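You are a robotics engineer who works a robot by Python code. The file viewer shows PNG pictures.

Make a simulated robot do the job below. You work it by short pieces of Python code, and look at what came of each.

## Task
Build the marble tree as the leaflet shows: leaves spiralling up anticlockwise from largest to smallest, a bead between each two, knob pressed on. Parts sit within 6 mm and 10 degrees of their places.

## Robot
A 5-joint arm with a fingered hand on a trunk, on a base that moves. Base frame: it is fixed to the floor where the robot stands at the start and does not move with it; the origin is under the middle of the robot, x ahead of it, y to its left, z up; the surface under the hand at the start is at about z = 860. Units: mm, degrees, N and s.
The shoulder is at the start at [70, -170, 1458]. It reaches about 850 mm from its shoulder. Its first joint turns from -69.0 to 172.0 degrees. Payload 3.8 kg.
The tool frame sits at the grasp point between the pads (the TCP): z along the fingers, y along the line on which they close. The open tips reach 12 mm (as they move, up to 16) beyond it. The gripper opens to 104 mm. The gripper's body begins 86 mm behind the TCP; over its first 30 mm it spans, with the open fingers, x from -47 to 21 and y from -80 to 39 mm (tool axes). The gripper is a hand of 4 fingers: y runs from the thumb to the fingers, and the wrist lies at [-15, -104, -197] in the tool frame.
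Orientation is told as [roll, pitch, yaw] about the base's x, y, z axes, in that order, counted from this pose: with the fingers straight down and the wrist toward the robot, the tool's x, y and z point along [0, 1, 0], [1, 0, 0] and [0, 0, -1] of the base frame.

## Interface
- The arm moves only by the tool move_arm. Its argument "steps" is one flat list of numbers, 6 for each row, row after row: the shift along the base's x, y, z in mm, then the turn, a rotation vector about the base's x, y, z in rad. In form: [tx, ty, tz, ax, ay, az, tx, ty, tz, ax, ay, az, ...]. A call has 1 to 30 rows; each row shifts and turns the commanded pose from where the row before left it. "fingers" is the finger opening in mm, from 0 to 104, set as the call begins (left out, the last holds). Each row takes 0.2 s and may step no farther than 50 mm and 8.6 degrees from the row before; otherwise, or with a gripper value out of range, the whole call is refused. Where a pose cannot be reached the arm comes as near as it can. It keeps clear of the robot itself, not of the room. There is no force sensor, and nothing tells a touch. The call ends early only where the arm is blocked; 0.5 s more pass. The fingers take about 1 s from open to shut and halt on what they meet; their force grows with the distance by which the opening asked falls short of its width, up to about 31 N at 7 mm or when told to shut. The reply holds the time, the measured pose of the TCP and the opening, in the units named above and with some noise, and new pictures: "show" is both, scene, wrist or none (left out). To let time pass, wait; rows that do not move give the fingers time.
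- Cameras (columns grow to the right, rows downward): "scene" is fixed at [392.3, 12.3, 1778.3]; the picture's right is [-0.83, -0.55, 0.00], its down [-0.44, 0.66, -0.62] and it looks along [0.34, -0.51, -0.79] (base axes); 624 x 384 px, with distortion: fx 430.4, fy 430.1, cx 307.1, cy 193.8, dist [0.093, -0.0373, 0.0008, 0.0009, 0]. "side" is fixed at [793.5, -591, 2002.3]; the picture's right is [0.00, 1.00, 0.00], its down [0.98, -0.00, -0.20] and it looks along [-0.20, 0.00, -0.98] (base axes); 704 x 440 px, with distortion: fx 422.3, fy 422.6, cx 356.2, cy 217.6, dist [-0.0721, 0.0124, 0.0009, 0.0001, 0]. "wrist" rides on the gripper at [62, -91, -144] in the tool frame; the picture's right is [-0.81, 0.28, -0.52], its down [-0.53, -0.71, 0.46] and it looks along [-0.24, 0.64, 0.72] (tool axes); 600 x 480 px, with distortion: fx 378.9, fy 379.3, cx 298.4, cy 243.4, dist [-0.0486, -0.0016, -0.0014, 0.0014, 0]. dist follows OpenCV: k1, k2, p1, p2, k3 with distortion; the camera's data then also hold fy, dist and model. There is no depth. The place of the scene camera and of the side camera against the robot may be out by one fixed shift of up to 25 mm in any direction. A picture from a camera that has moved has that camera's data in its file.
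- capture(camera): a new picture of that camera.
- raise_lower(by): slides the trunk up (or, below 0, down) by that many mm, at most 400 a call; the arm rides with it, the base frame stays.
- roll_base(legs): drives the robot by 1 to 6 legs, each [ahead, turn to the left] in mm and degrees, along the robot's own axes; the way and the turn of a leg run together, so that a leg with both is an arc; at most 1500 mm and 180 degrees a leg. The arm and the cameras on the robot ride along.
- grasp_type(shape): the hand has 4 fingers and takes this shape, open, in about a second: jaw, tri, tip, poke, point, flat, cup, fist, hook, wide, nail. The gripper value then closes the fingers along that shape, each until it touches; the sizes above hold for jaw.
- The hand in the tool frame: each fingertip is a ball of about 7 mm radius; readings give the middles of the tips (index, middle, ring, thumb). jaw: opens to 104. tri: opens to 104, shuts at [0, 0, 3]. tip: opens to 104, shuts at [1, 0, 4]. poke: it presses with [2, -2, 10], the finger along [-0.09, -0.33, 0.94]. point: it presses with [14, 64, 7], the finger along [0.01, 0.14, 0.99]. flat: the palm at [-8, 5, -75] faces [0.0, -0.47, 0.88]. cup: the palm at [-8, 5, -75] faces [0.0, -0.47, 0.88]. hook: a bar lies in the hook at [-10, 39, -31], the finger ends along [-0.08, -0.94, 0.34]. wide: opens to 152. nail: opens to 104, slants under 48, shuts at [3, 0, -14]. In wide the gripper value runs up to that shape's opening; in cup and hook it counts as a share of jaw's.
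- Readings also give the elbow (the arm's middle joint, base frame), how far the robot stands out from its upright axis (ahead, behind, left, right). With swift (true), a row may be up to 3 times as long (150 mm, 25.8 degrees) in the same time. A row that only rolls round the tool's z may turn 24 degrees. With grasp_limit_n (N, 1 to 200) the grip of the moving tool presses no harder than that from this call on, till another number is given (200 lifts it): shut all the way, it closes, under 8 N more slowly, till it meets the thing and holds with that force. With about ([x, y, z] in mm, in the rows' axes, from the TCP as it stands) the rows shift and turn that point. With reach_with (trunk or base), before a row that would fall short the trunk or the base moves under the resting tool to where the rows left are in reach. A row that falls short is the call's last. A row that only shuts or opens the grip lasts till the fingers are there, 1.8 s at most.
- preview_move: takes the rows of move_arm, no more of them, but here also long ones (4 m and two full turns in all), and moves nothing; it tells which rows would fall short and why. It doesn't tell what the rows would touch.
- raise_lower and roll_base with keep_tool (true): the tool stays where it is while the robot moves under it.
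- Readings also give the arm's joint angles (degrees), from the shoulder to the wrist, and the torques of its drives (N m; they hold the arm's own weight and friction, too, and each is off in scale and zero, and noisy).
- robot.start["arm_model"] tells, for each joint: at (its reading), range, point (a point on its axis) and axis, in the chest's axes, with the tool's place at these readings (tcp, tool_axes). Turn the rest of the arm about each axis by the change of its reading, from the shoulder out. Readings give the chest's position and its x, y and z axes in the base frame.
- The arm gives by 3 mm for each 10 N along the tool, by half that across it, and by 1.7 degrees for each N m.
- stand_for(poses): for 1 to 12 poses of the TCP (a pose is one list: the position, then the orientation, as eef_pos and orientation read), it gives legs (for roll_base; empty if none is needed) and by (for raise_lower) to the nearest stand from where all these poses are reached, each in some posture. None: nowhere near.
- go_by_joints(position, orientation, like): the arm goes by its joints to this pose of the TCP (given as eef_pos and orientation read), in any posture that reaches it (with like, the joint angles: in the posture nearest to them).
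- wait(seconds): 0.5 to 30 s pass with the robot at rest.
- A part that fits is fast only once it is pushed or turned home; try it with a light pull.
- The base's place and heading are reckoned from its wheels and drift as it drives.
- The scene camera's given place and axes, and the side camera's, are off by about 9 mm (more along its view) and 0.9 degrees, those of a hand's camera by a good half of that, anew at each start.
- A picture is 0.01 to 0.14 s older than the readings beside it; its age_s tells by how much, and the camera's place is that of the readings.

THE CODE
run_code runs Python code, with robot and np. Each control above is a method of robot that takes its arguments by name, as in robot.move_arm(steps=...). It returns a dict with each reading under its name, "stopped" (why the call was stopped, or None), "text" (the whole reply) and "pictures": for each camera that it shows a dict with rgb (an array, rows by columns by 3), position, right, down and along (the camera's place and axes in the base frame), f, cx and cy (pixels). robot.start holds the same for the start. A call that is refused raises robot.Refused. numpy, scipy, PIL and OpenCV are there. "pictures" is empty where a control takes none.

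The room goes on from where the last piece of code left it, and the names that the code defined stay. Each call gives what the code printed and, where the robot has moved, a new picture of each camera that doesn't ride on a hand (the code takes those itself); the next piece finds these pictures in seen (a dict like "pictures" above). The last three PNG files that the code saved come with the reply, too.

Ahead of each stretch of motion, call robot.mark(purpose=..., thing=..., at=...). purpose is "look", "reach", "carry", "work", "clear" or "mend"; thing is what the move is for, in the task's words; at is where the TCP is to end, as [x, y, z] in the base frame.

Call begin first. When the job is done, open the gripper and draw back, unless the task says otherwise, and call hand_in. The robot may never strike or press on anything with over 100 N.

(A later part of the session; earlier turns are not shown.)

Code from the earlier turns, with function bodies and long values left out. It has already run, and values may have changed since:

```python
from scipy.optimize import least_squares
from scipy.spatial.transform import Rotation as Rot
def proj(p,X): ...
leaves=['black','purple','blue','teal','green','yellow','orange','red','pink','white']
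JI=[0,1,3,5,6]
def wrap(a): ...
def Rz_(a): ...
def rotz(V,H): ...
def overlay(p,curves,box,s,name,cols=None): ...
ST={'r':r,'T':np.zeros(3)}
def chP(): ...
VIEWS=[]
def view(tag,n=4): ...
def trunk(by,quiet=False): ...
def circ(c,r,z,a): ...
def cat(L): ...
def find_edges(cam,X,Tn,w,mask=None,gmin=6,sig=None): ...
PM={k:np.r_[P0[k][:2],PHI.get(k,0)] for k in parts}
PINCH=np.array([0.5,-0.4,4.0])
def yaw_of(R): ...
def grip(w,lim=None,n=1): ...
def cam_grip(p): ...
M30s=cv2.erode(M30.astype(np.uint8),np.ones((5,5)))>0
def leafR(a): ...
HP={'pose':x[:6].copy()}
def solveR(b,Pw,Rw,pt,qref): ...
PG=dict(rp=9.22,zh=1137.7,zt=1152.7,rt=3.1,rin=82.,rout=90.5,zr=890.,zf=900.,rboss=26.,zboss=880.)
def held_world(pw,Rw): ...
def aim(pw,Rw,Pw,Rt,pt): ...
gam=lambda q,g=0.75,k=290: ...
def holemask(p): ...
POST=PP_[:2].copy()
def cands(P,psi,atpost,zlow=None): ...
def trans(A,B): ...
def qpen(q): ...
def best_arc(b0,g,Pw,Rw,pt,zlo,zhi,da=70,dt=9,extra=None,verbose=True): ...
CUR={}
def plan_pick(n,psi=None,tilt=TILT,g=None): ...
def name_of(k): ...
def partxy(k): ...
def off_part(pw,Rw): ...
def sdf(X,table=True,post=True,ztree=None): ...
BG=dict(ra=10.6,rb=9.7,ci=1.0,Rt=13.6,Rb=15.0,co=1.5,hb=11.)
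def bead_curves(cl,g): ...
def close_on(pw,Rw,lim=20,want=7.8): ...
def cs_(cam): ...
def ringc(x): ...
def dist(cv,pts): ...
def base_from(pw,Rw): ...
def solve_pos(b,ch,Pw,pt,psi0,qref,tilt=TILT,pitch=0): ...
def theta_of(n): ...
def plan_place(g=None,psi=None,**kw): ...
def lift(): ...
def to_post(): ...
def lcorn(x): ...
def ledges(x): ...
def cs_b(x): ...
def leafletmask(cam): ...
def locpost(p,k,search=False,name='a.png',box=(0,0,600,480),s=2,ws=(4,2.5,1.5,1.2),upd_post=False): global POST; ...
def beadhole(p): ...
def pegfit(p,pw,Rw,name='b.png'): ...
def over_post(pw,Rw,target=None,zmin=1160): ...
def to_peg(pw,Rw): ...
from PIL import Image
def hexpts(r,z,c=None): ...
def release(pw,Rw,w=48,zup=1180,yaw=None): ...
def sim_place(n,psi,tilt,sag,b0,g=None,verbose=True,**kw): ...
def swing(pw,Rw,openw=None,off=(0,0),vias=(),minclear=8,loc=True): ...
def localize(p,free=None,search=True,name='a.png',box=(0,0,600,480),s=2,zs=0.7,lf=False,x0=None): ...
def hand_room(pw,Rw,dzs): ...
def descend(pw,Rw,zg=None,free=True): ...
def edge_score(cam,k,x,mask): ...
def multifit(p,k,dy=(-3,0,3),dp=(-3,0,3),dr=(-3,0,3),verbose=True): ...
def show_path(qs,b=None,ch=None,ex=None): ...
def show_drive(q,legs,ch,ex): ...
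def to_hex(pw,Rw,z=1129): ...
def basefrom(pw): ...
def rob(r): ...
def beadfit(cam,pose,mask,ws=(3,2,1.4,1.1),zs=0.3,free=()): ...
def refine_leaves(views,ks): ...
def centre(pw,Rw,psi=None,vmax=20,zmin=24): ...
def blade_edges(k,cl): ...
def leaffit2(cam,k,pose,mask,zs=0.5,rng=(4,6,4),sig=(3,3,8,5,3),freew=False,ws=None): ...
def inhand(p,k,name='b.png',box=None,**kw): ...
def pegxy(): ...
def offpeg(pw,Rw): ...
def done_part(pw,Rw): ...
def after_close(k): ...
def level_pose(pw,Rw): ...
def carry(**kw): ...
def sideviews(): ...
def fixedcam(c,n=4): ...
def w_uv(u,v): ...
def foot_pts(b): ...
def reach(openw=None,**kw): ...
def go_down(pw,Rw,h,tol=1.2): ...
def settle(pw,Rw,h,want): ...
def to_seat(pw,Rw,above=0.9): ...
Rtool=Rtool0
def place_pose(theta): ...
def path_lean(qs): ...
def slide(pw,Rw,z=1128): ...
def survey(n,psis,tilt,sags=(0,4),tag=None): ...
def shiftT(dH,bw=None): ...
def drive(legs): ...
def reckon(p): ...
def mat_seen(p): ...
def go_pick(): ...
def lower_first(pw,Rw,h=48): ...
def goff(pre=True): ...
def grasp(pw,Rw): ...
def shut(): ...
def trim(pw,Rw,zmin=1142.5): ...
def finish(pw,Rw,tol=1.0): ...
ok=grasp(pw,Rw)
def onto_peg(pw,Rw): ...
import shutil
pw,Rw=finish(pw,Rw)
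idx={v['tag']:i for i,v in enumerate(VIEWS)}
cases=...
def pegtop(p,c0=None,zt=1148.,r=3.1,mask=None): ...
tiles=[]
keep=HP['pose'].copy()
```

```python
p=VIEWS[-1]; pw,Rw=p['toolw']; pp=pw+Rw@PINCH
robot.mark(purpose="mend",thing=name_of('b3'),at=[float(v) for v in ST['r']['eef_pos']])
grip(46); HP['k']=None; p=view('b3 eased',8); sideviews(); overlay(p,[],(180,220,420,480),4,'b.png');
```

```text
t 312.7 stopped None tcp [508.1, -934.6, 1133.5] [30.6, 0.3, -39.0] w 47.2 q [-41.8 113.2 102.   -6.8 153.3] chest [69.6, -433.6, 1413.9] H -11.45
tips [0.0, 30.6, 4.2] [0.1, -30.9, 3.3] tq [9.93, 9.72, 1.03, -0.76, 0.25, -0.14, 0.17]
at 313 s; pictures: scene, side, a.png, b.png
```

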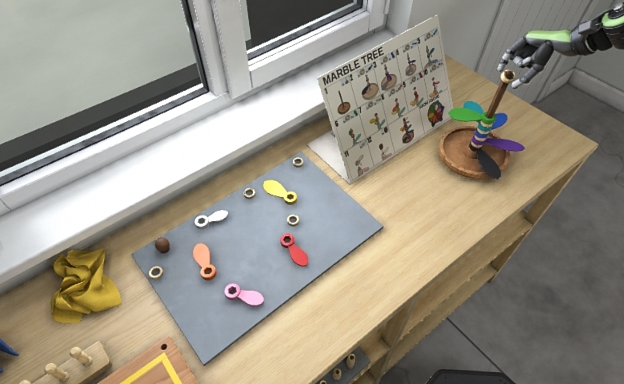

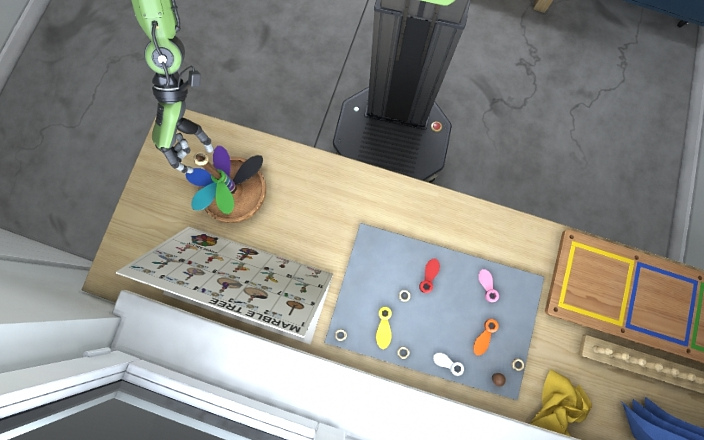

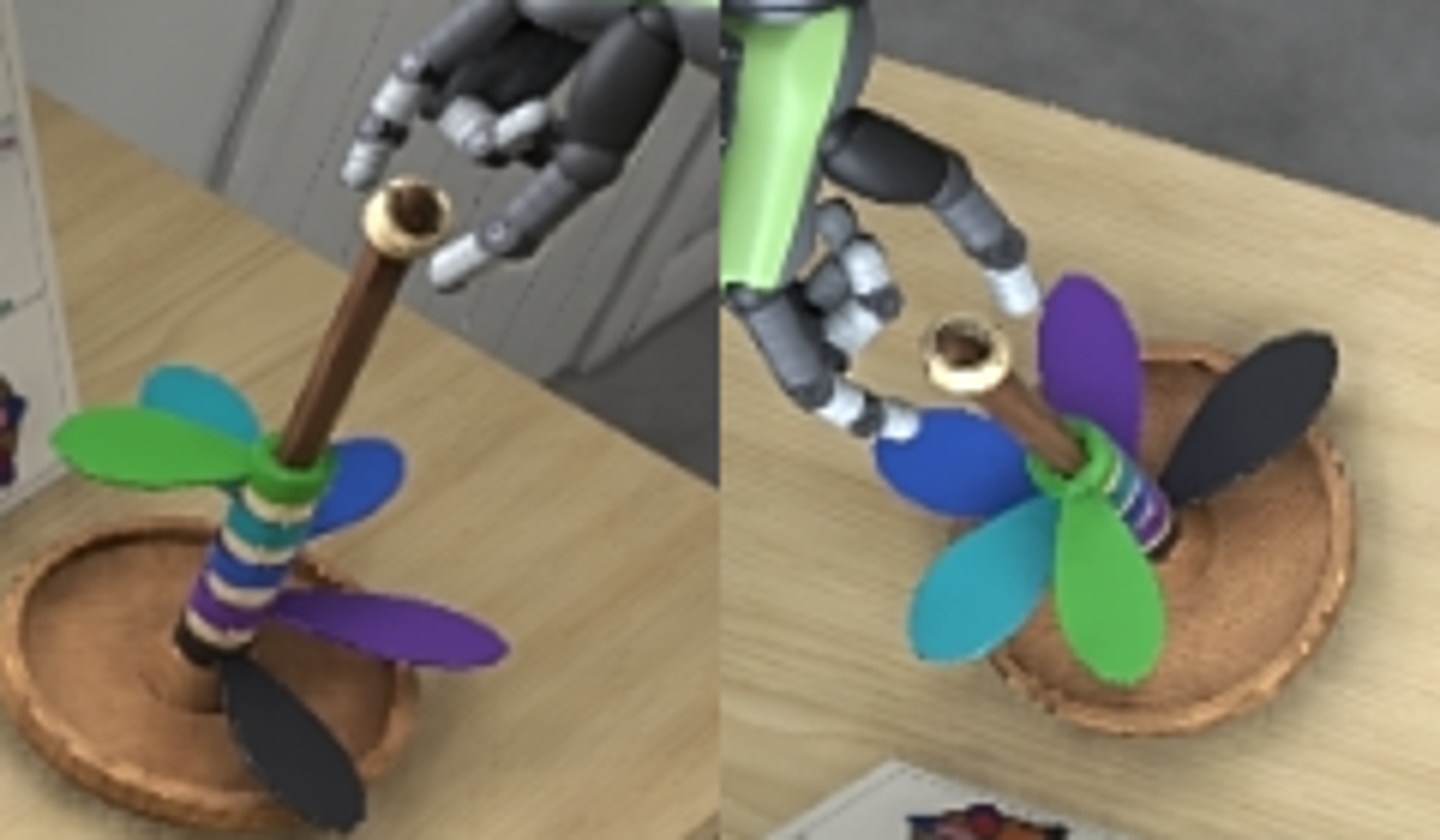

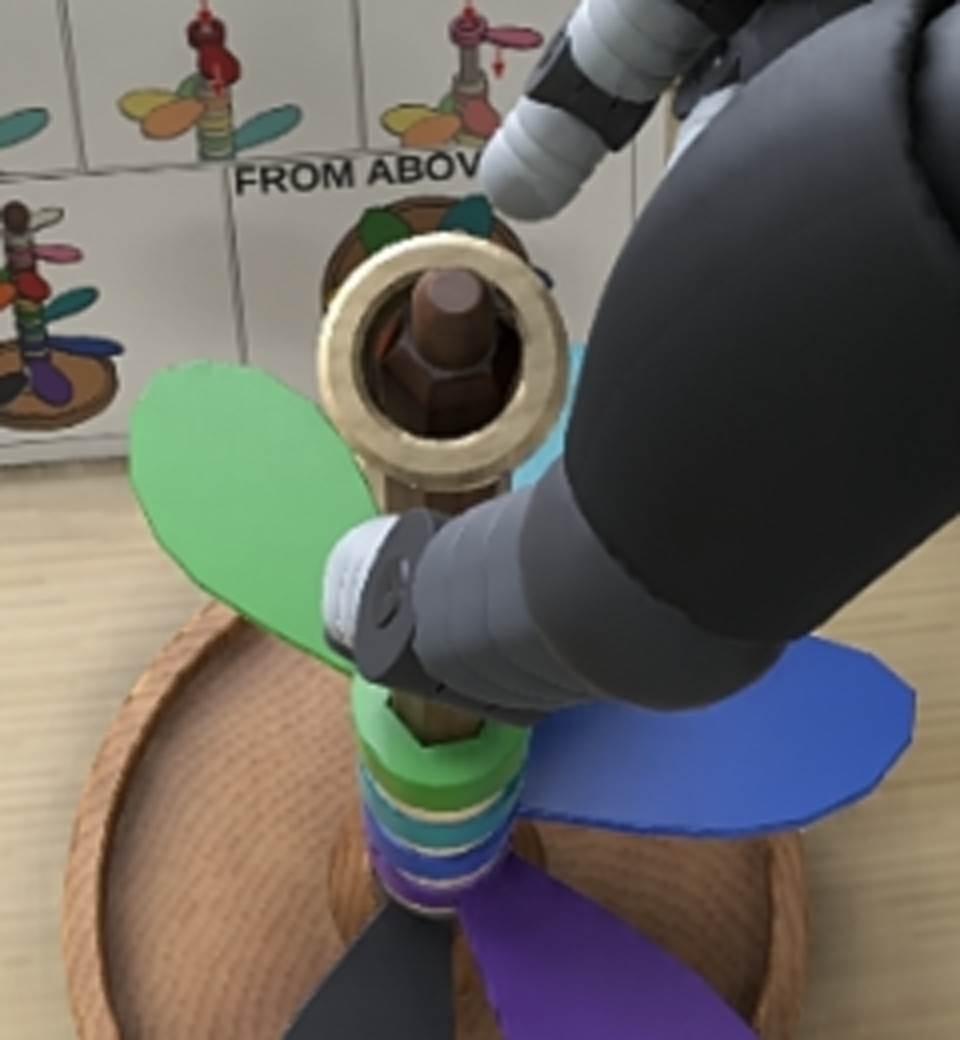

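```python
p=view('b3 hung',12); pw,Rw=locpost(p,None,name=None); cam=p['cam']; yaw=yaw_of(Rw); print('pinch',pw+Rw@PINCH,'rel post',rotz((pw+Rw@PINCH)[:2]-POST,-yaw))
c,n_,uvp=pegtop(p); print('pegtop off',rotz(c[:2]-POST,-yaw),c[2])
def ringpts(x):
    R=Rz_(yaw)@leafR([0,x[3],x[4]]); A=np.arange(0,360,10); L=[circ([0,0],BG['Rb'],4.0,A),circ([0,0],BG['ra'],5.5,A)]
    X,T=cat(L); return np.r_[POST,0]+np.r_[rotz(x[:2],yaw),x[2]]+X@R.T,T@R.T
best_=[]
for pit in(-15,-22,-30):
    x=np.array([0,0,1133.,pit,0])
    # align by the outline's middle
    for w in(5,3,2,1.3):
        e,n,ok=find_edges(cam,*ringpts(x),w,None,gmin=4); x0=x.copy(); o=least_squares(lambda x:np.r_[rob((((proj(cam,ringpts(x)[0])-e)*n).sum(1)/.4)[ok]),(x-[0,0,1133,pit,0])/[1.5,1.5,3,15,10]],x); x=o.x
    print(x,o.cost,ok.sum()); best_.append((o.cost,x))
x=min(best_,key=lambda a:a[0])[1]; HUNG=x
overlay(gam(p,.7),[proj(cam,ringpts(x)[0]),uvp],(250,265,335,355),11,'b.png');
```

```text
locpost [-1.14  0.31  0.49 -0.12 -0.04 -0.08  0.23  0.08 -0.01 -0.06 -0.12] n [22, 36, 0, 51] med 0.3 T [ 4.99 -5.88 -1.39]
pinch [ 492.02 -950.   1130.45] rel post [ 0.72 -1.42]
pegtop off [-0.65  0.07] 3.1802350090826548
[   2.28    1.52 1128.39  -30.33   -2.3 ] 31.69105188296974 69
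[   2.39    1.79 1128.18  -30.48    0.  ] 33.07243929129495 70
[   2.38    1.76 1128.21  -30.49   -0.24] 32.99234041026166 70
at 313 s; pictures: b.png
```

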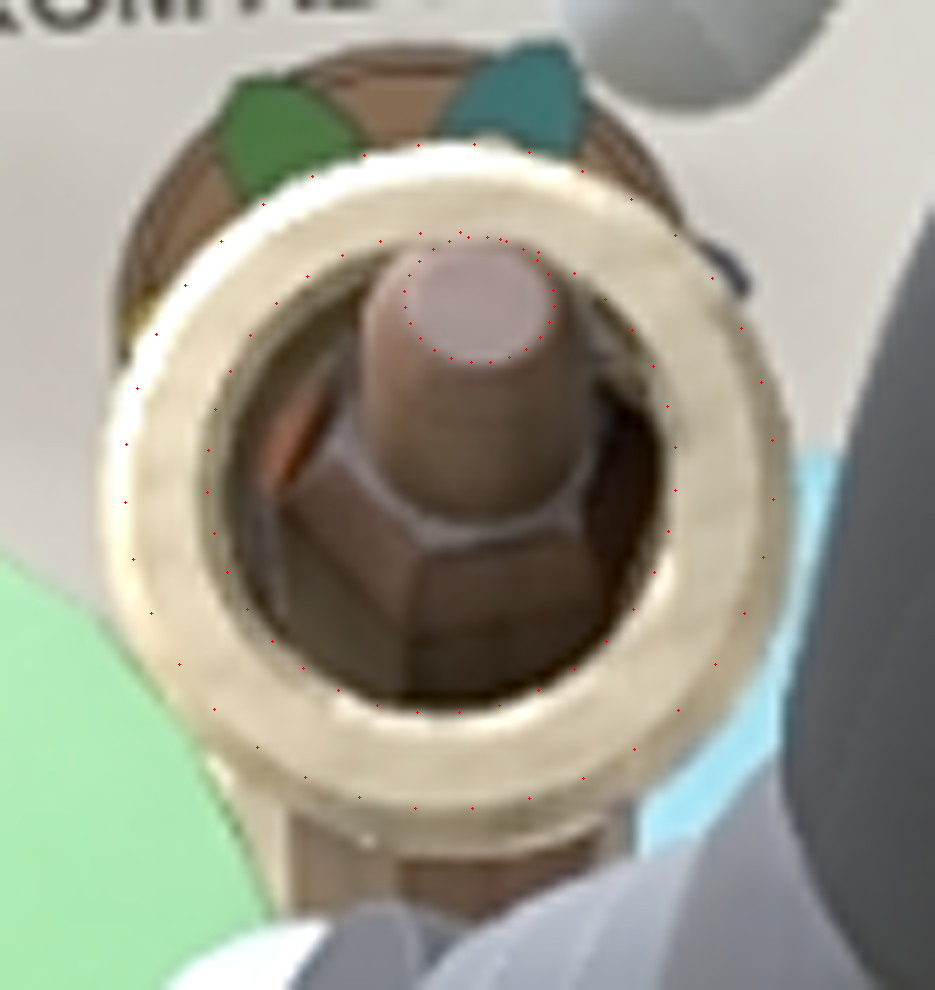

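```python
pp=pw+Rw@PINCH
robot.mark(purpose="mend",thing=name_of('b3'),at=[float(v) for v in np.r_[ST['r']['eef_pos'][:2],ST['r']['eef_pos'][2]-5]])
trunk(1117.5-pp[2]); p=view('b3 under',8); pw,Rw=locpost(p,None,name=None); pp=pw+Rw@PINCH; e=rotz(pp[:2]-POST,-yaw); print(pp,e)
assert pp[2]<1120.5 and abs(e[0])<1.8
grip(25,5); p=view('b3 cradle',8); pw,Rw=locpost(p,None,name=None); print(pw+Rw@PINCH); overlay(gam(p,.8),[],(230,240,370,400),6,'b.png');
```

```text
t 313.6 stopped None tcp [508.9, -934.6, 1122.3] [30.5, 0.2, -38.9] w 47.2 q [-41.8 113.3 102.   -6.8 153.5] chest [68.5, -435.0, 1401.8] H -11.46
locpost [ 0.27 -0.05 -0.14 -0.07 -0.01 -0.    0.    0.02  0.01  0.22  0.06] n [25, 39, 0, 50] med 0.27 T [ 5.26 -5.94 -1.39]
[ 492.19 -949.59 1118.52] [ 0.58 -1.01]
t 315.4 stopped None tcp [508.7, -934.9, 1121.9] [30.5, 0.3, -38.9] w 24.9 q [-41.8 113.3 102.   -6.8 153.4] chest [68.5, -435.4, 1401.8] H -11.46
tips [-1.0, 18.9, 3.2] [-0.1, -20.1, 2.5] tq [9.84, 10.01, 1.08, -1.06, 0.22, -0.09, 0.22]
locpost [ 0.53 -0.15  0.06 -0.03 -0.01  0.01 -0.07 -0.04  0.02  0.17 -0.06] n [27, 38, 0, 51] med 0.25 T [ 5.75 -6.11 -1.39]
[ 492.73 -950.35 1118.16]
at 316 s; pictures: scene, side, b.png
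```

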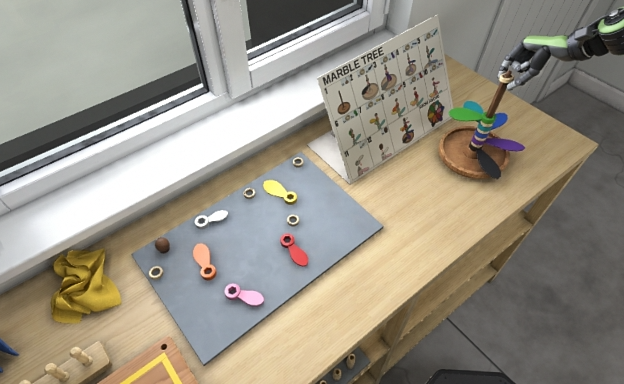

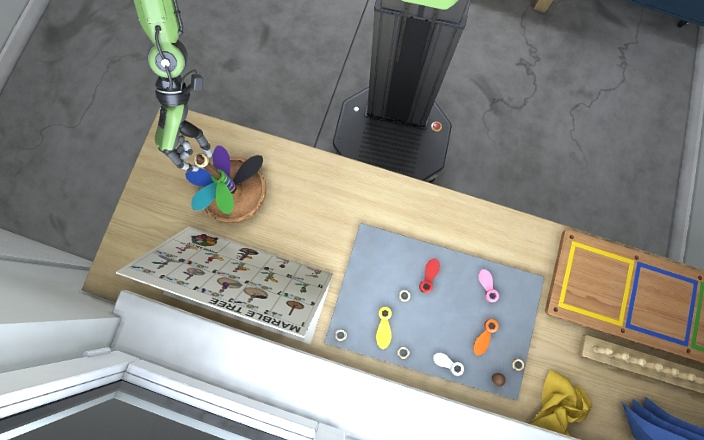

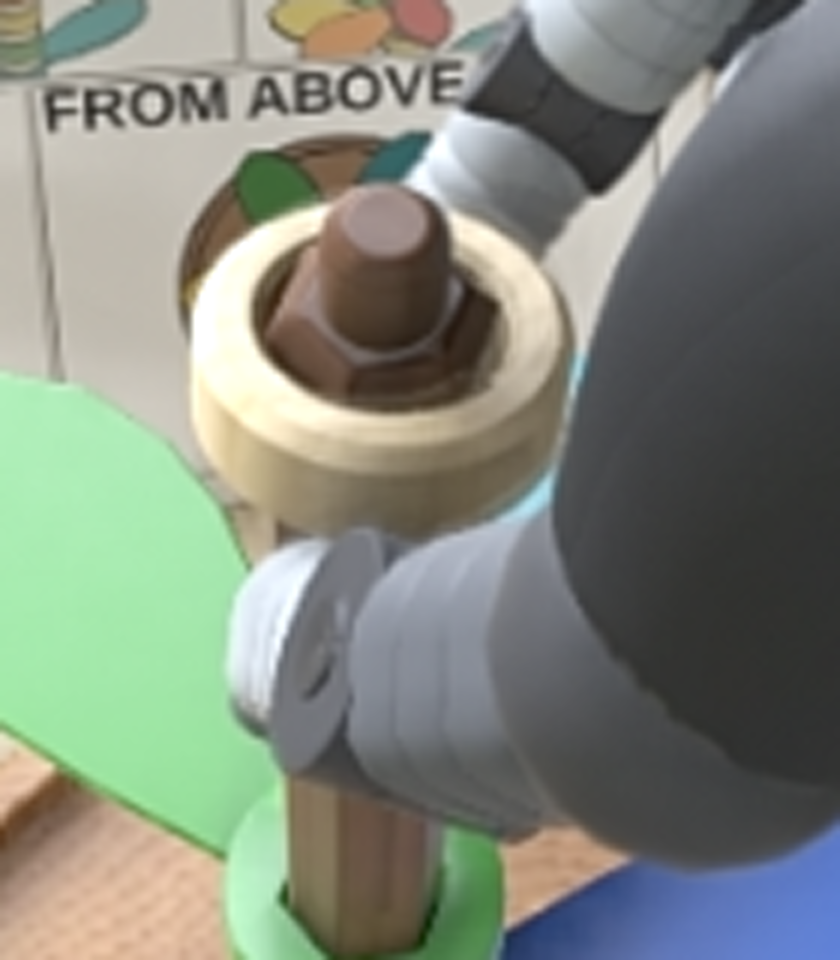

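```python
pp=pw+Rw@PINCH
robot.mark(purpose="carry",thing=name_of('b3'),at=[float(v) for v in np.r_[ST['r']['eef_pos'][:2],1024]])
trunk(1020.5-pp[2]); p=view('b3 cradled down',8); pw,Rw=locpost(p,None,name=None); print(pw+Rw@PINCH,np.array(ST['r']['joint torques'])[JI]); overlay(gam(p,.8),[],(200,220,400,420),4,'b.png');
```

```text
t 317.6 stopped None tcp [507.1, -932.2, 1024.4] [30.5, 0.3, -38.9] w 26.5 q [-41.9 113.2 102.1  -7.  153.4] chest [70.0, -434.2, 1303.2] H -11.46
locpost [ 0.44 -0.92 -0.6  -0.13  0.03  0.03  0.21 -0.01  0.04  0.15 -0.31] n [49, 50, 0, 27] med 0.2 T [ 5.57 -7.23 -1.36]
[ 492.1  -949.95 1019.66] [ 9.06  9.05 -0.44 -0.12  0.18]
at 318 s; pictures: scene, side, b.png
```

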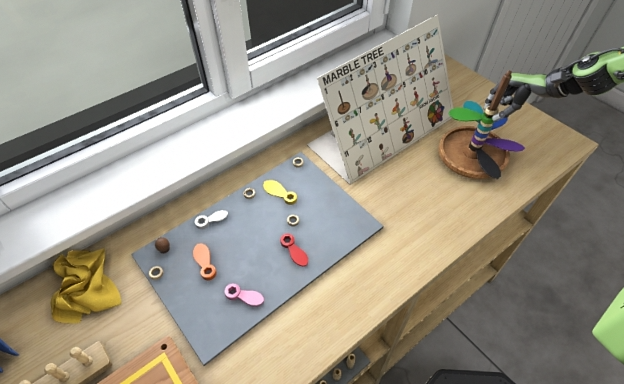

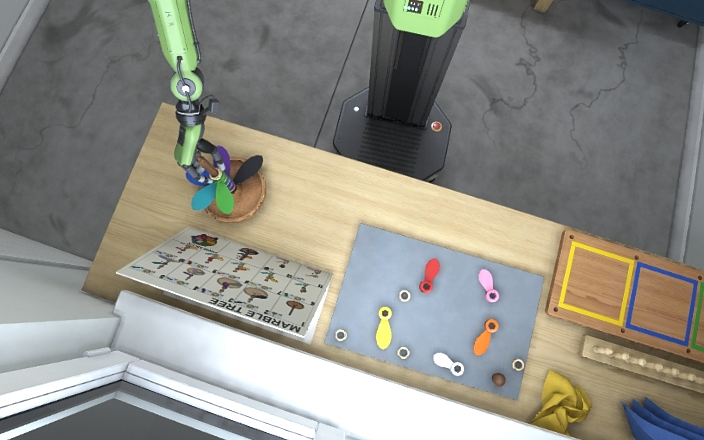

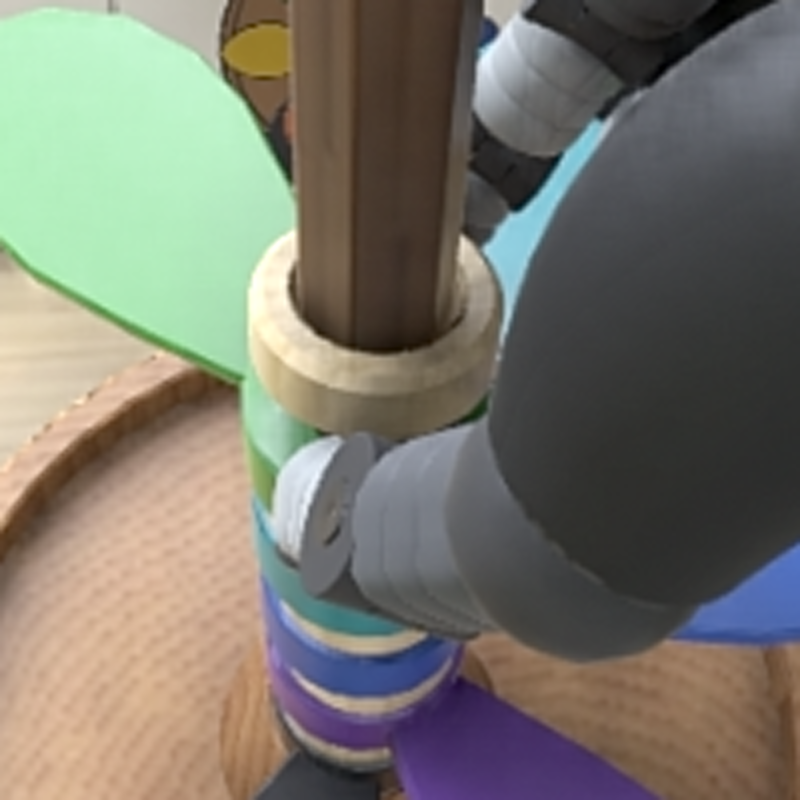

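```python
pw,Rw=done_part(pw,Rw)
def pegfit(p,pw,Rw,name='b.png'):
    m=holemask(p) if HP['k'] in leaves else beadhole(p); c,n_,uv=pegtop(p,mask=m)
    h,R=held_world(pw,Rw); print('  peg: n',n_,'r %.2f'%c[2],'part off peg (grip xy)',rotz(h[:2]-c[:2],-yaw_of(Rw)))
    if name: overlay(gam(p,.65),[uv],(260,270,335,350),7,name)
    return c[:2] if n_>=14 else POST.copy()
keep=dict(HP)
for tag,k,ps in(('purple trimmed','purple',[-0.27,4.24,1.34,-102.54,0.22,2.13]),('blue trimmed','blue',[-1.03,-1.02,0.76,-95.02,1.57,1.42]),('teal peg','teal',[-0.89,1.64,1.,-98.36,0.45,0.86]),('green peg','green',[-2.3,-0.3,0.69,-69.25,-1.14,-1.11])):
    v=VIEWS[idx[tag]]; HP['k']=k; HP['pose']=np.array(ps); print(tag,end=''); pegfit(v,*v['toolw'],name=None)
HP.update(keep); print(PM['yellow'])
g=survey(10,(-98,-94,-90),28)
```

```text
t 318.4 stopped None tcp [509.2, -932.8, 1024.1] [30.6, 0.4, -39.0] w 47.0 q [-41.8 113.3 102.   -6.8 153.4] chest [69.3, -433.8, 1303.0] H -11.45
tips [0.0, 30.7, 4.2] [0.7, -32.0, 3.5] tq [9.9, 9.42, 1.02, -0.85, 0.21, -0.09, 0.18]
t 320.8 stopped None tcp [508.4, -933.8, 1182.9] [30.6, 0.3, -39.1] w 47.3 q [-41.9 113.2 102.   -6.8 153.3] chest [70.0, -435.7, 1464.7] H -11.46
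locpost [-0.3  -0.83  0.75  0.04 -0.05  0.22  0.21  0.06 -0.   -0.17 -0.36] n [5, 33, 0, 58] med 0.19 T [ 1.48 -9.98 -1.14]
pinch [ 492.   -951.76 1179.73]
yellow pick  uvH [ 184. -415.   62.] ch 1398.0 q [ 13.  45.  40. -76. 151.] psi -98.0 tag 95.0 rel [ 287. -718. -519.] arc [-9. 75. -0.]
yellow place uvH [ 116. -494.    3.] ch 1332.0 q [-42. 105.  88.  11. 140.] psi -18.0 tag 95.0 rel [ 506. -466. -302.] arc [-110.  -60.    1.]
b2     pick  uvH [ 171. -441.   50.] ch 1216.0 q [-44.  98.  78.   8. 146.] psi 10.0 tag 0.0 rel [ 477. -571. -337.] arc [78. 47.  1.]
b2     place uvH [  94. -513.    4.] ch 1334.0 q [-42. 108.  88.   9. 145.] psi -20.0 tag 0.0 rel [ 520. -469. -290.] arc [-108.  -45.    1.]
orange pick  uvH [ 201. -337.   80.] ch 1354.0 q [ 26.  48.  28. -85. 157.] psi -100.0 tag 120.0 rel [ 264. -729. -476.] arc [222.  76.  -1.]
orange place uvH [ 103. -770.   41.] ch 1338.0 q [-52. 102.  53.  77. 100.] psi 67.0 tag 120.0 rel [ 351. -542. -283.] arc [-452.  -39.   -0.]
purple trimmed  peg: n 22 r 3.28 part off peg (grip xy) [-0.46 -1.5 ]
blue trimmed  peg: n 24 r 3.29 part off peg (grip xy) [-0.85 -1.22]
teal peg  peg: n 22 r 3.48 part off peg (grip xy) [-1.11 -0.31]
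green peg  peg: n 21 r 3.45 part off peg (grip xy) [-1.8   1.12]
[ 824.01 -530.61   -3.03]
arc -9 74.9 (resid -0) cost 3.7 q [ 15.  45.  36. -74. 149.] z -525 [-538 -509] dq 6.4 gap 48
yellow psi -98 tag 95.0 drive clear 31 swing clear 43 fingers 26.9 hover z 939
     psi -98 tilt 28 sag 0 -> place yaw -18.3 tilt 29.0 pitch -0.1 arc -118 -59.7 (resid 1) cost 2.6 q [-42. 107.  89.  10. 142.] z -297 [-316 -276] dq 3.7 gap 52
     psi -98 tilt 28 sag 4 -> place yaw -18.3 tilt 33.0 pitch -0.4 arc -110 -59.7 (resid 1) cost 2.5 q [-41. 104.  87.  15. 141.] z -295 [-314 -273] dq 3.7 gap 52
arc -9 74.9 (resid -0) cost 3.6 q [ 13.  44.  38. -71. 147.] z -534 [-547 -518] dq 6.2 gap 48
yellow psi -94 tag 95.0 drive clear 31 swing clear 34 fingers 24.6 hover z 930
     psi -94 tilt 28 sag 0 -> place yaw -14.3 tilt 29.0 pitch -0.0 arc -110 -59.7 (resid 1) cost 2.5 q [-42. 106.  86.  16. 138.] z -296 [-315 -275] dq 3.6 gap 52
     psi -94 tilt 28 sag 4 -> place yaw -14.3 tilt 33.0 pitch -0.1 arc -110 -59.7 (resid 1) cost 2.5 q [-40. 105.  85.  20. 139.] z -284 [-304 -261] dq 3.6 gap 52
arc -9 74.9 (resid -0) cost 3.5 q [ 11.  44.  39. -68. 146.] z -542 [-555 -527] dq 6.0 gap 48
yellow psi -90 tag 95.0 drive clear 31 swing clear 26 fingers 22.4 hover z 922
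     psi -90 tilt 28 sag 0 -> place yaw -10.3 tilt 29.0 pitch 0.1 arc -110 -59.7 (resid 1) cost 2.5 q [-42. 107.  84.  21. 136.] z -285 [-305 -263] dq 3.5 gap 52
     psi -90 tilt 28 sag 4 -> place yaw -10.3 tilt 33.0 pitch 0.3 arc -110 -59.7 (resid 1) cost 2.6 q [-39. 106.  82.  25. 138.] z -271 [-292 -246] dq 3.6 gap 52
at 321 s; pictures: scene, side, a.png
```

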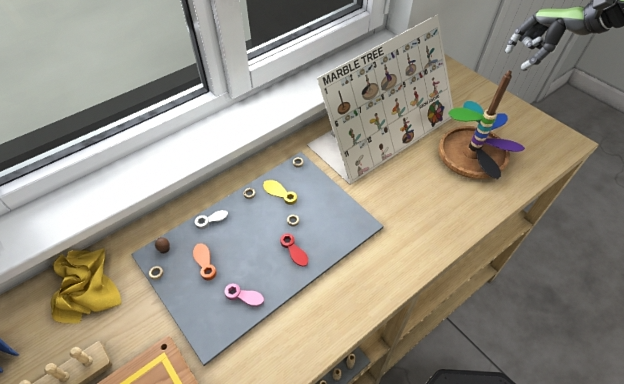

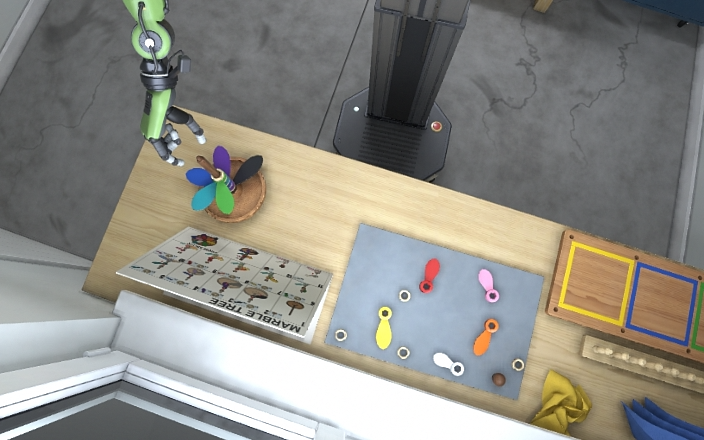

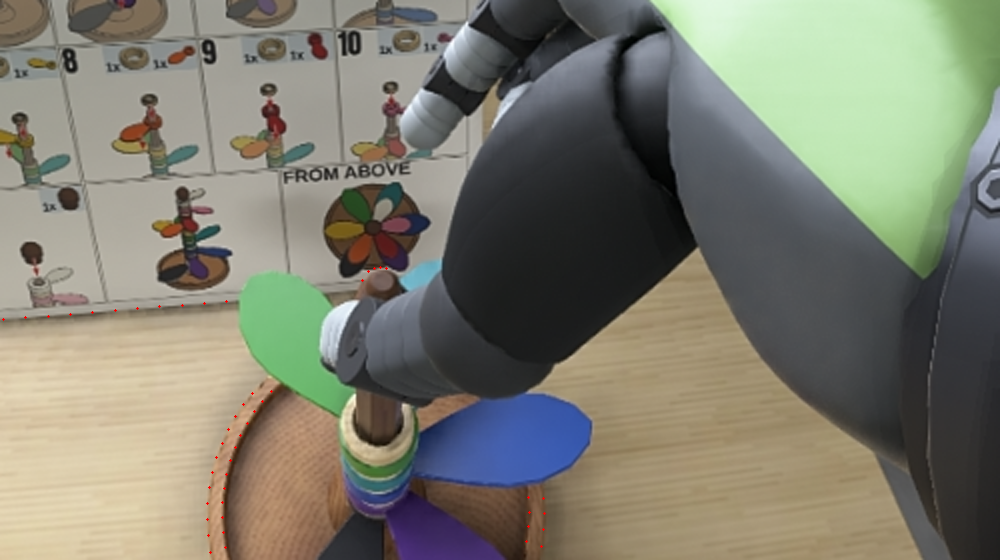

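```python
def pegdisc(p,mask=None):
    cam=p['cam']; az=np.degrees(np.arctan2(*(cam['position'][:2]-POST)[::-1])); c=POST.copy(); cv=lambda c:circ(c,3.13,1148.,az+np.linspace(-110,110,21))
    for w in(3,2,1.3):
        e,n,ok=find_edges(cam,*cv(c),w,mask,gmin=3); o=least_squares(lambda c:np.r_[rob((((proj(cam,cv(c)[0])-e)*n).sum(1)/.35)[ok]),(c-POST)/2],c); c=o.x
    return c,ok.sum(),proj(cam,cv(c)[0])
def pegrim(p,mask):
    cam=p['cam']; az=np.degrees(np.arctan2(*(cam['position'][:2]-POST)[::-1])); c=POST.copy(); cv=lambda c:circ(c,PG['rt'],PG['zt'],az+180+np.linspace(-95,95,25))
    for w in(3,2,1.3):
        e,n,ok=find_edges(cam,*cv(c),w,mask,gmin=4); o=least_squares(lambda c:np.r_[(((proj(cam,cv(c)[0])-e)*n).sum(1)/.4)[ok],(c-POST)/2],c,loss='cauchy'); c=o.x
    return c,ok.sum(),proj(cam,cv(c)[0])
def pegfit(p,pw,Rw,name='b.png'):
    m=holemask(p) if HP['k'] in leaves else beadhole(p); c1,n1,u1=pegdisc(p,m); c2,n2,u2=pegrim(p,m); h,R=held_world(pw,Rw); g=lambda c:rotz(h[:2]-c,-yaw_of(Rw))
    print('  part off peg: disc',g(c1),n1,'rim',g(c2),n2,'post',g(POST))
    if name: overlay(gam(p,.65),[u1,u2],(260,270,335,350),7,name,cols=[(255,0,0),(0,160,255)])
    return np.median([c1 if n1>=10 else POST,c2 if n2>=12 else POST,POST],0)
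def pegxy(): return CUR['peg']
keep=dict(HP)
for tag,k,ps in(('purple trimmed','purple',[-0.27,4.24,1.34,-102.54,0.22,2.13]),('blue trimmed','blue',[-1.03,-1.02,0.76,-95.02,1.57,1.42]),('teal peg','teal',[-0.89,1.64,1.,-98.36,0.45,0.86]),('green peg','green',[-2.3,-0.3,0.69,-69.25,-1.14,-1.11]),('b1 peg2','b1',[-2.33,-.07,-1.9,0,.6,-.7]),('b5 peg','b5',[-2.11,.68,-1.6,0,1.3,-.9]),('b6 peg','b6',[-.45,-.24,-2.55,0,0,-.9]),('b4 peg','b4',[-.68,-1.48,-2,0,1.8,-1.8]),('b3 peg','b3',[-2.75,0,-1.55,0,.7,-1.7]),('b3 trimmed','b3',[-2.84,0,-1.55,0,1.6,-1.4])):
    v=VIEWS[idx[tag]]; HP['k']=k; HP['pose']=np.array(ps); print('%-15s'%tag,end=''); pegfit(v,*v['toolw'],name=None)
HP.update(keep)
plan_pick(10,-96,28,g); pw,Rw=go_pick()
```

```text
purple trimmed   part off peg: disc [-0.23 -1.45] 21 rim [ 0.17 -1.04] 25 post [ 0.2  -0.77]
blue trimmed     part off peg: disc [-0.62 -1.16] 21 rim [-0.11 -1.18] 24 post [-1.04 -1.36]
teal peg         part off peg: disc [-0.65 -0.27] 18 rim [-0.37 -0.34] 25 post [-0.18 -0.32]
green peg        part off peg: disc [-1.4   1.21] 19 rim [-1.11  0.92] 25 post [-1.1   1.07]
b1 peg2          part off peg: disc [-0.69  0.39] 21 rim [0.26 0.95] 25 post [-0.78  0.8 ]
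b5 peg           part off peg: disc [0.14 0.16] 21 rim [0.28 0.66] 24 post [0.42 0.76]
b6 peg           part off peg: disc [ 0.   -0.39] 20 rim [ 0.48 -0.14] 25 post [-0.13 -0.3 ]
b4 peg           part off peg: disc [-0.83  0.29] 21 rim [-0.33  0.23] 24 post [-0.7   0.37]
b3 peg           part off peg: disc [-0.39 -0.96] 21 rim [ 1.02 -0.31] 22 post [-0.72 -0.75]
b3 trimmed       part off peg: disc [-1.02 -0.95] 21 rim [ 0.02 -0.36] 25 post [-0.75 -0.63]
arc -9 74.9 (resid -0) cost 3.7 q [ 14.  45.  37. -72. 148.] z -530 [-543 -514] dq 6.3 gap 48
yellow psi -96 tag 95.0 drive clear 31 swing clear 39 fingers 25.7 hover z 935
t 324.6 stopped None tcp [653.5, -135.9, 1184.2] [30.5, 0.3, 36.7] w 47.3 q [-41.9 113.3 102.   -6.9 153.5] chest [62.1, -438.0, 1464.6] H 64.32
loc [ 2.1   7.71 -0.4   0.   -0.04  0.29  0.    0.    0.  ] n 122 med 0.14 T [12.64 -4.46 -2.14] pinch [ 659.49 -162.69 1180.38] yaw 34.6 tilt 30.5 pitch -0.2
seen 126 base [  58.33 -444.48   62.17] planned [  54.98 -450.59   62.29]
at 325 s; pictures: scene, side, a.png
```

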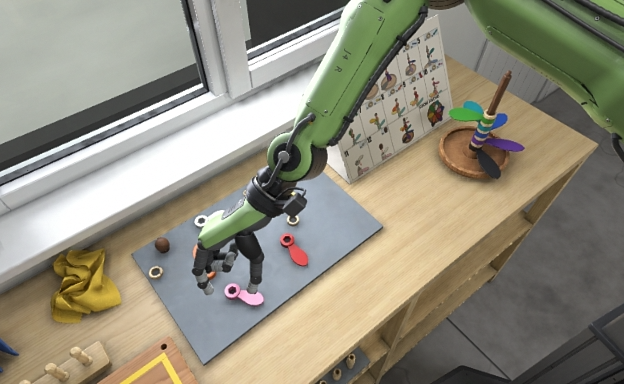

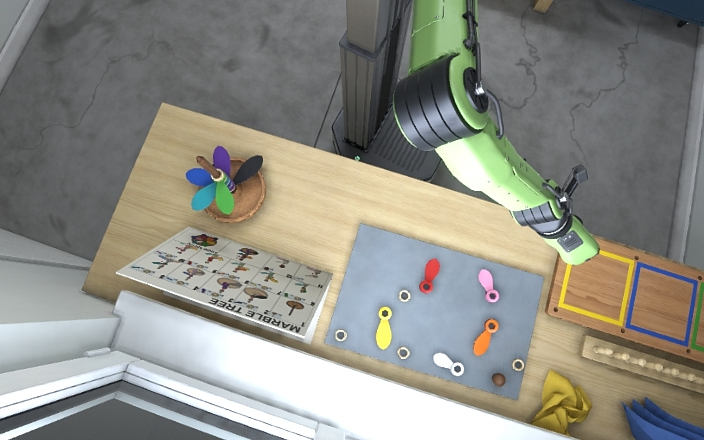

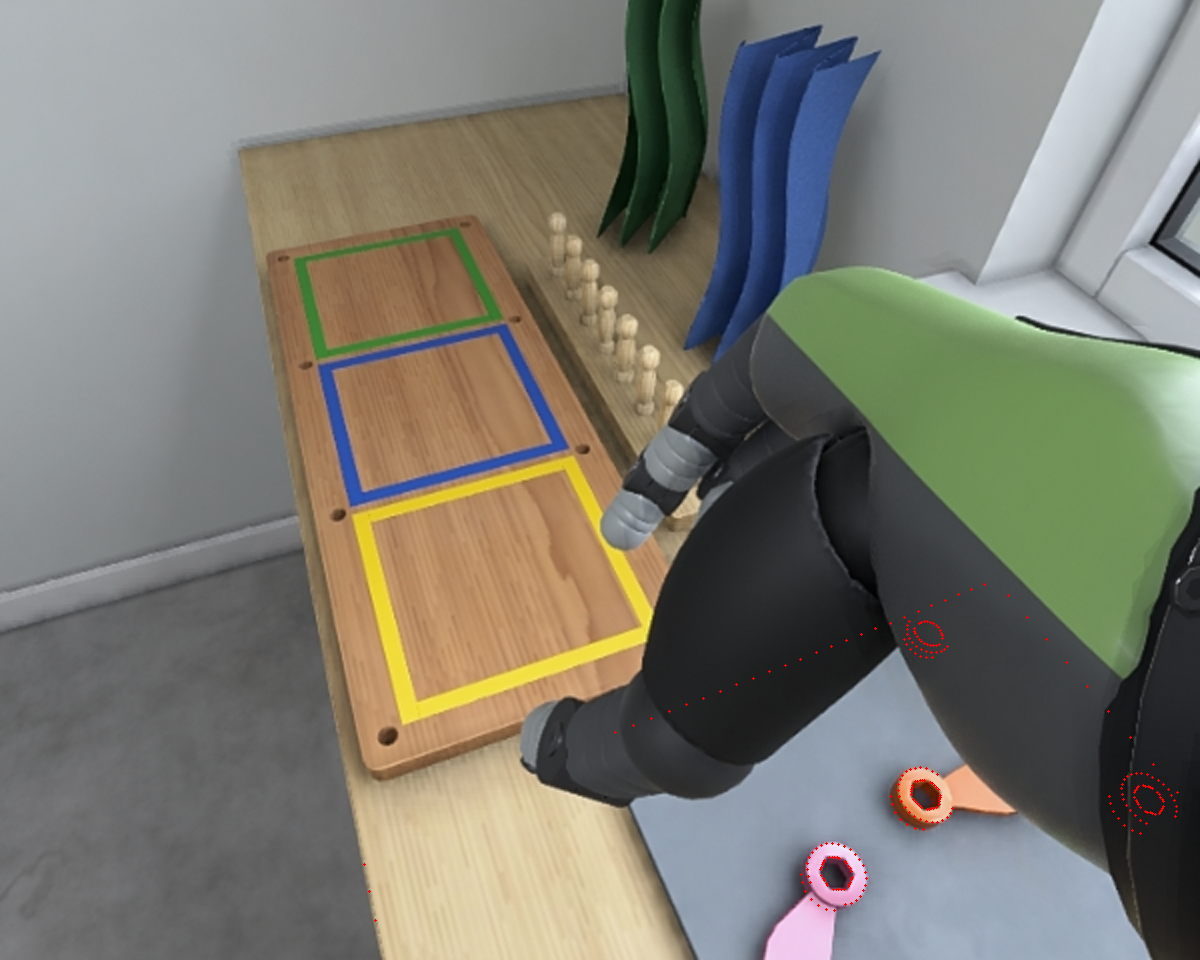

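```python
b=basefrom(pw); q,z=solveR(b,partxy('yellow'),Rtool(CUR['psi'],CUR['tilt']),PINCH,CUR['arc'][4]); show_path([q],b)
pw,Rw=swing(pw,Rw,openw=47,off=goff(),minclear=25)
```

```text
[-41. 112. 101.  -8. 153.] tcp [ 692.   39. 1189.] min 288 18 lean 1
[-40. 110.  99. -10. 153.] tcp [ 721.   44. 1200.] min 294 17 lean 5
[-37. 108.  97. -12. 153.] tcp [ 759.   48. 1214.] min 296 17 lean 9
[-35. 105.  94. -15. 153.] tcp [ 797.   46. 1228.] min 306 17 lean 12
[-33. 102.  91. -18. 153.] tcp [ 835.   41. 1241.] min 303 11 lean 16
[-30.  99.  88. -21. 152.] tcp [ 872.   30. 1251.] min 274 11 lean 19
[-28.  96.  85. -23. 152.] tcp [ 909.   15. 1259.] min 239 1 lean 22
[-25.  92.  82. -26. 152.] tcp [ 944.   -4. 1264.] min 206 1 lean 25
[-23.  89.  79. -29. 152.] tcp [ 978.  -27. 1265.] min 176 1 lean 26
[-20.  86.  76. -33. 151.] tcp [1007.  -54. 1260.] min 150 1 lean 28
[-17.  82.  73. -36. 151.] tcp [1033.  -83. 1251.] min 128 17 lean 28
[-14.  79.  69. -39. 151.] tcp [1053. -113. 1235.] min 108 17 lean 28
[-11.  75.  66. -43. 151.] tcp [1068. -143. 1214.] min 94 17 lean 28
[ -8.  71.  62. -46. 150.] tcp [1077. -173. 1188.] min 87 17 lean 26
[ -5.  68.  59. -49. 150.] tcp [1079. -199. 1157.] min 88 17 lean 24
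[ -2.  64.  55. -53. 150.] tcp [1074. -222. 1124.] min 95 17 lean 21
[  0.  61.  52. -56. 150.] tcp [1063. -240. 1090.] min 98 17 lean 18
[  3.  57.  49. -59. 149.] tcp [1047. -254. 1055.] min 65 17 lean 15
[  6.  54.  46. -62. 149.] tcp [1026. -263. 1022.] min 48 17 lean 11
[  8.  51.  43. -65. 149.] tcp [1002. -268.  990.] min 60 17 lean 7
[ 11.  48.  40. -68. 149.] tcp [ 974. -269.  960.] min 61 18 lean 3
[ 13.  45.  37. -71. 149.] tcp [ 951. -268.  939.] min 40 18 lean 1
[ 14.  44.  37. -71. 148.] tcp [ 941. -267.  931.] min 31 18 lean 2
to [ 13.66  44.29  36.25 -71.28 148.34] hover z 928 clear 32
t 330.0 stopped None tcp [829.1, -495.0, 930.9] [28.2, 0.1, -93.9] w 47.4 q [ 13.6  44.3  36.5 -71.4 148.5] chest [62.4, -438.2, 1464.5] H 64.29
loc [-1.01 -4.15 -0.93  0.09  0.08 -0.19  0.    0.    0.  ] n 134 med 0.19 T [13.42 -5.88 -2.34] pinch [ 823.36 -534.66  926.65] yaw -96.2 tilt 28.1 pitch -0.2
  pinch off part (grip xy) [ 4.1  -0.21] above mat 56.3
at 330 s; pictures: scene, side, b.png
```

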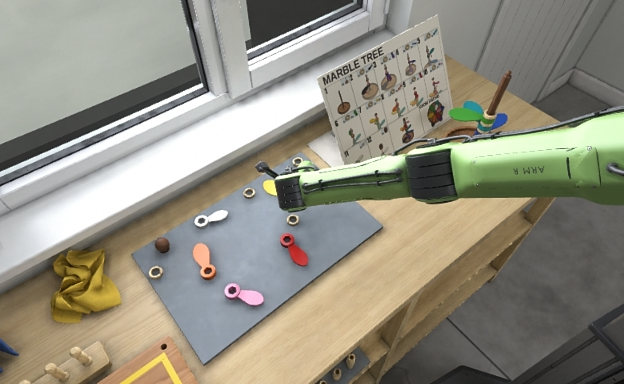

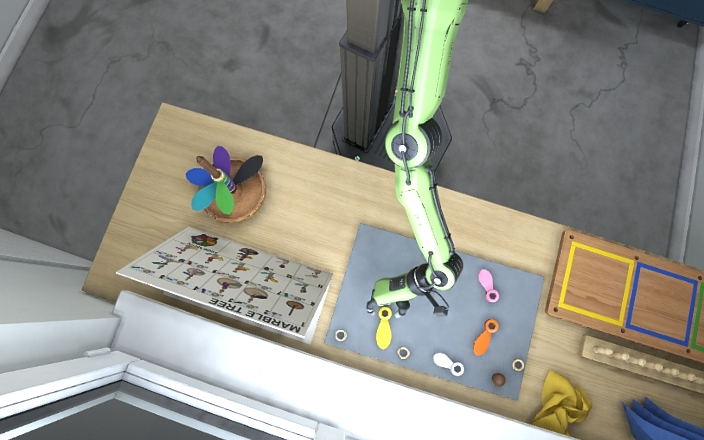

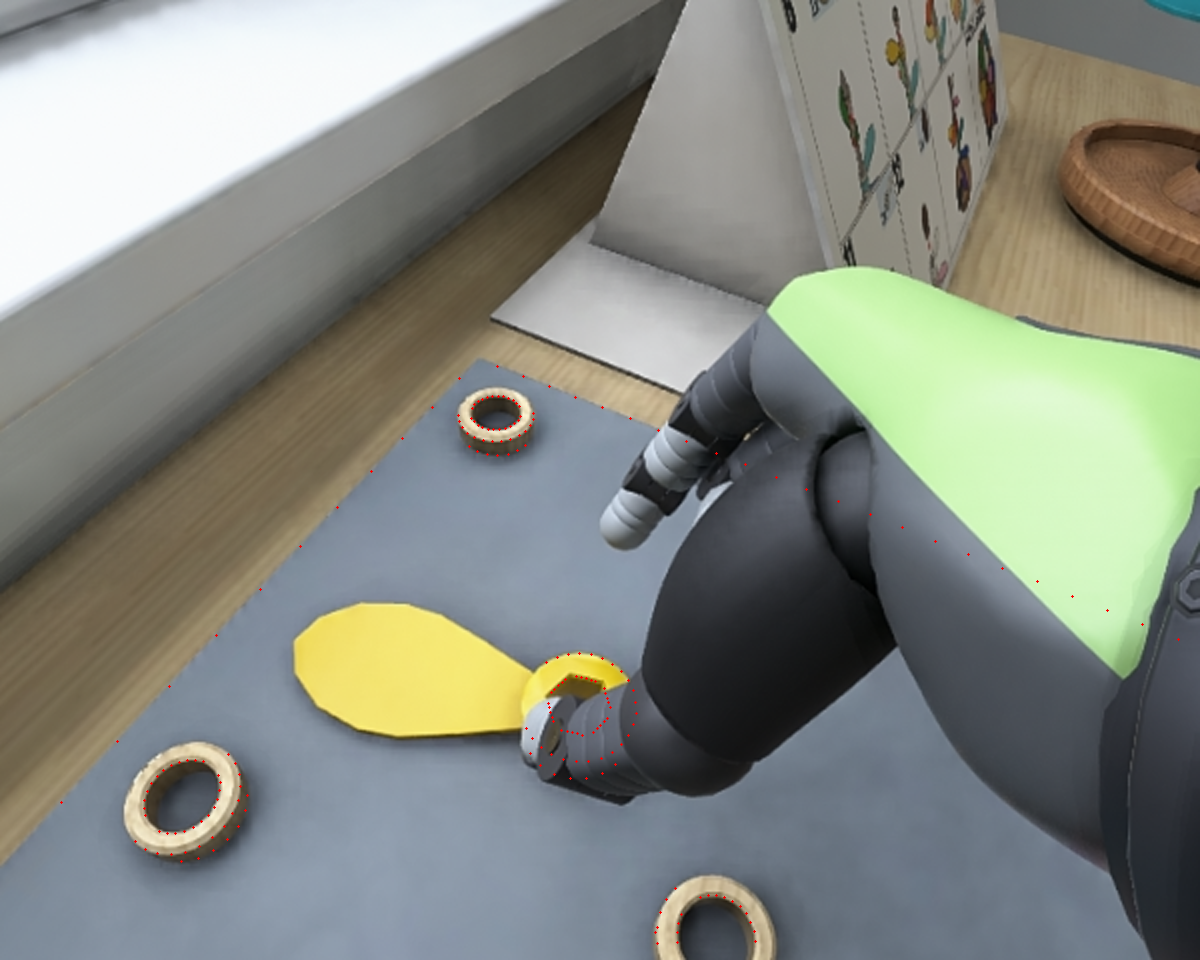

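```python
pw,Rw=go_down(pw,Rw,7.7); ok=grasp(pw,Rw)
```

```text
centre [ 13.77  44.49  37.4  -72.55 148.21] 931.2709109804892
t 330.6 stopped None tcp [830.2, -491.7, 936.2] [27.9, -0.2, -93.9] w 47.4 q [ 14.1  44.5  37.1 -72.7 147.7] chest [62.4, -438.1, 1464.5] H 64.29
loc [-0.04  0.   -0.44  0.09  0.1   0.02  0.    0.    0.  ] n 139 med 0.21 T [13.22 -6.13 -2.32] pinch [ 825.11 -531.15  932.33] yaw -96.2 tilt 27.7 pitch 0.2
  pinch off part (grip xy) [0.42 1.15] above mat 62.0
t 331.9 stopped None tcp [828.9, -493.2, 881.8] [27.7, -0.2, -93.9] w 47.3 q [ 14.2  44.5  36.9 -72.5 147.7] chest [61.7, -438.1, 1410.4] H 64.29
dtq [-0.6  -0.73  0.28  0.1   0.08]
loc [ 0.43  0.63 -0.67  0.13  0.07  0.04  0.39 -0.24  0.34] n 187 med 0.23 T [13.28 -6.07 -2.28] pinch [ 824.79 -531.05  877.99] yaw -96.2 tilt 27.6 pitch 0.1
  pinch off part (grip xy) [0.15 0.41] above mat 7.6
  pinch off part (grip xy) [0.15 0.41] above mat 7.6
t 333.4 stopped None tcp [828.7, -493.3, 881.4] [27.7, -0.2, -93.9] w 29.7 q [ 14.1  44.5  36.9 -72.5 147.8] chest [61.8, -438.2, 1410.3] H 64.29
tips [2.4, 20.3, 3.6] [0.5, -22.9, 3.0] tq [6.93, 13.76, 1.03, 3.81, 0.23, -0.05, 0.21]
loc [-0.08  0.16 -0.73  0.13  0.09  0.02  0.    0.    0.  ] n 145 med 0.22 T [12.98 -6.25 -2.25] pinch [ 824.51 -531.15  877.52] yaw -96.2 tilt 27.6 pitch 0.1
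expected [-0.8  -0.15  0.23 93.47 -0.67  0.44]
in hand [-1.52 -0.89  0.17 93.13 -0.94 -0.02] med 0.18
arc -114 -59.5 (resid -2) cost 2.5 q [-42. 106.  87.  13. 140.] z -296 [-315 -276] dq 3.6 gap 51
place yaw -16.4 tilt 29.1 pitch 0.0 chest 1480 swing clear 8 lean 25 drive clear 18
clear at seat 14.0 chest low 1325
at 333 s; pictures: scene, side, a.png, b.png
```

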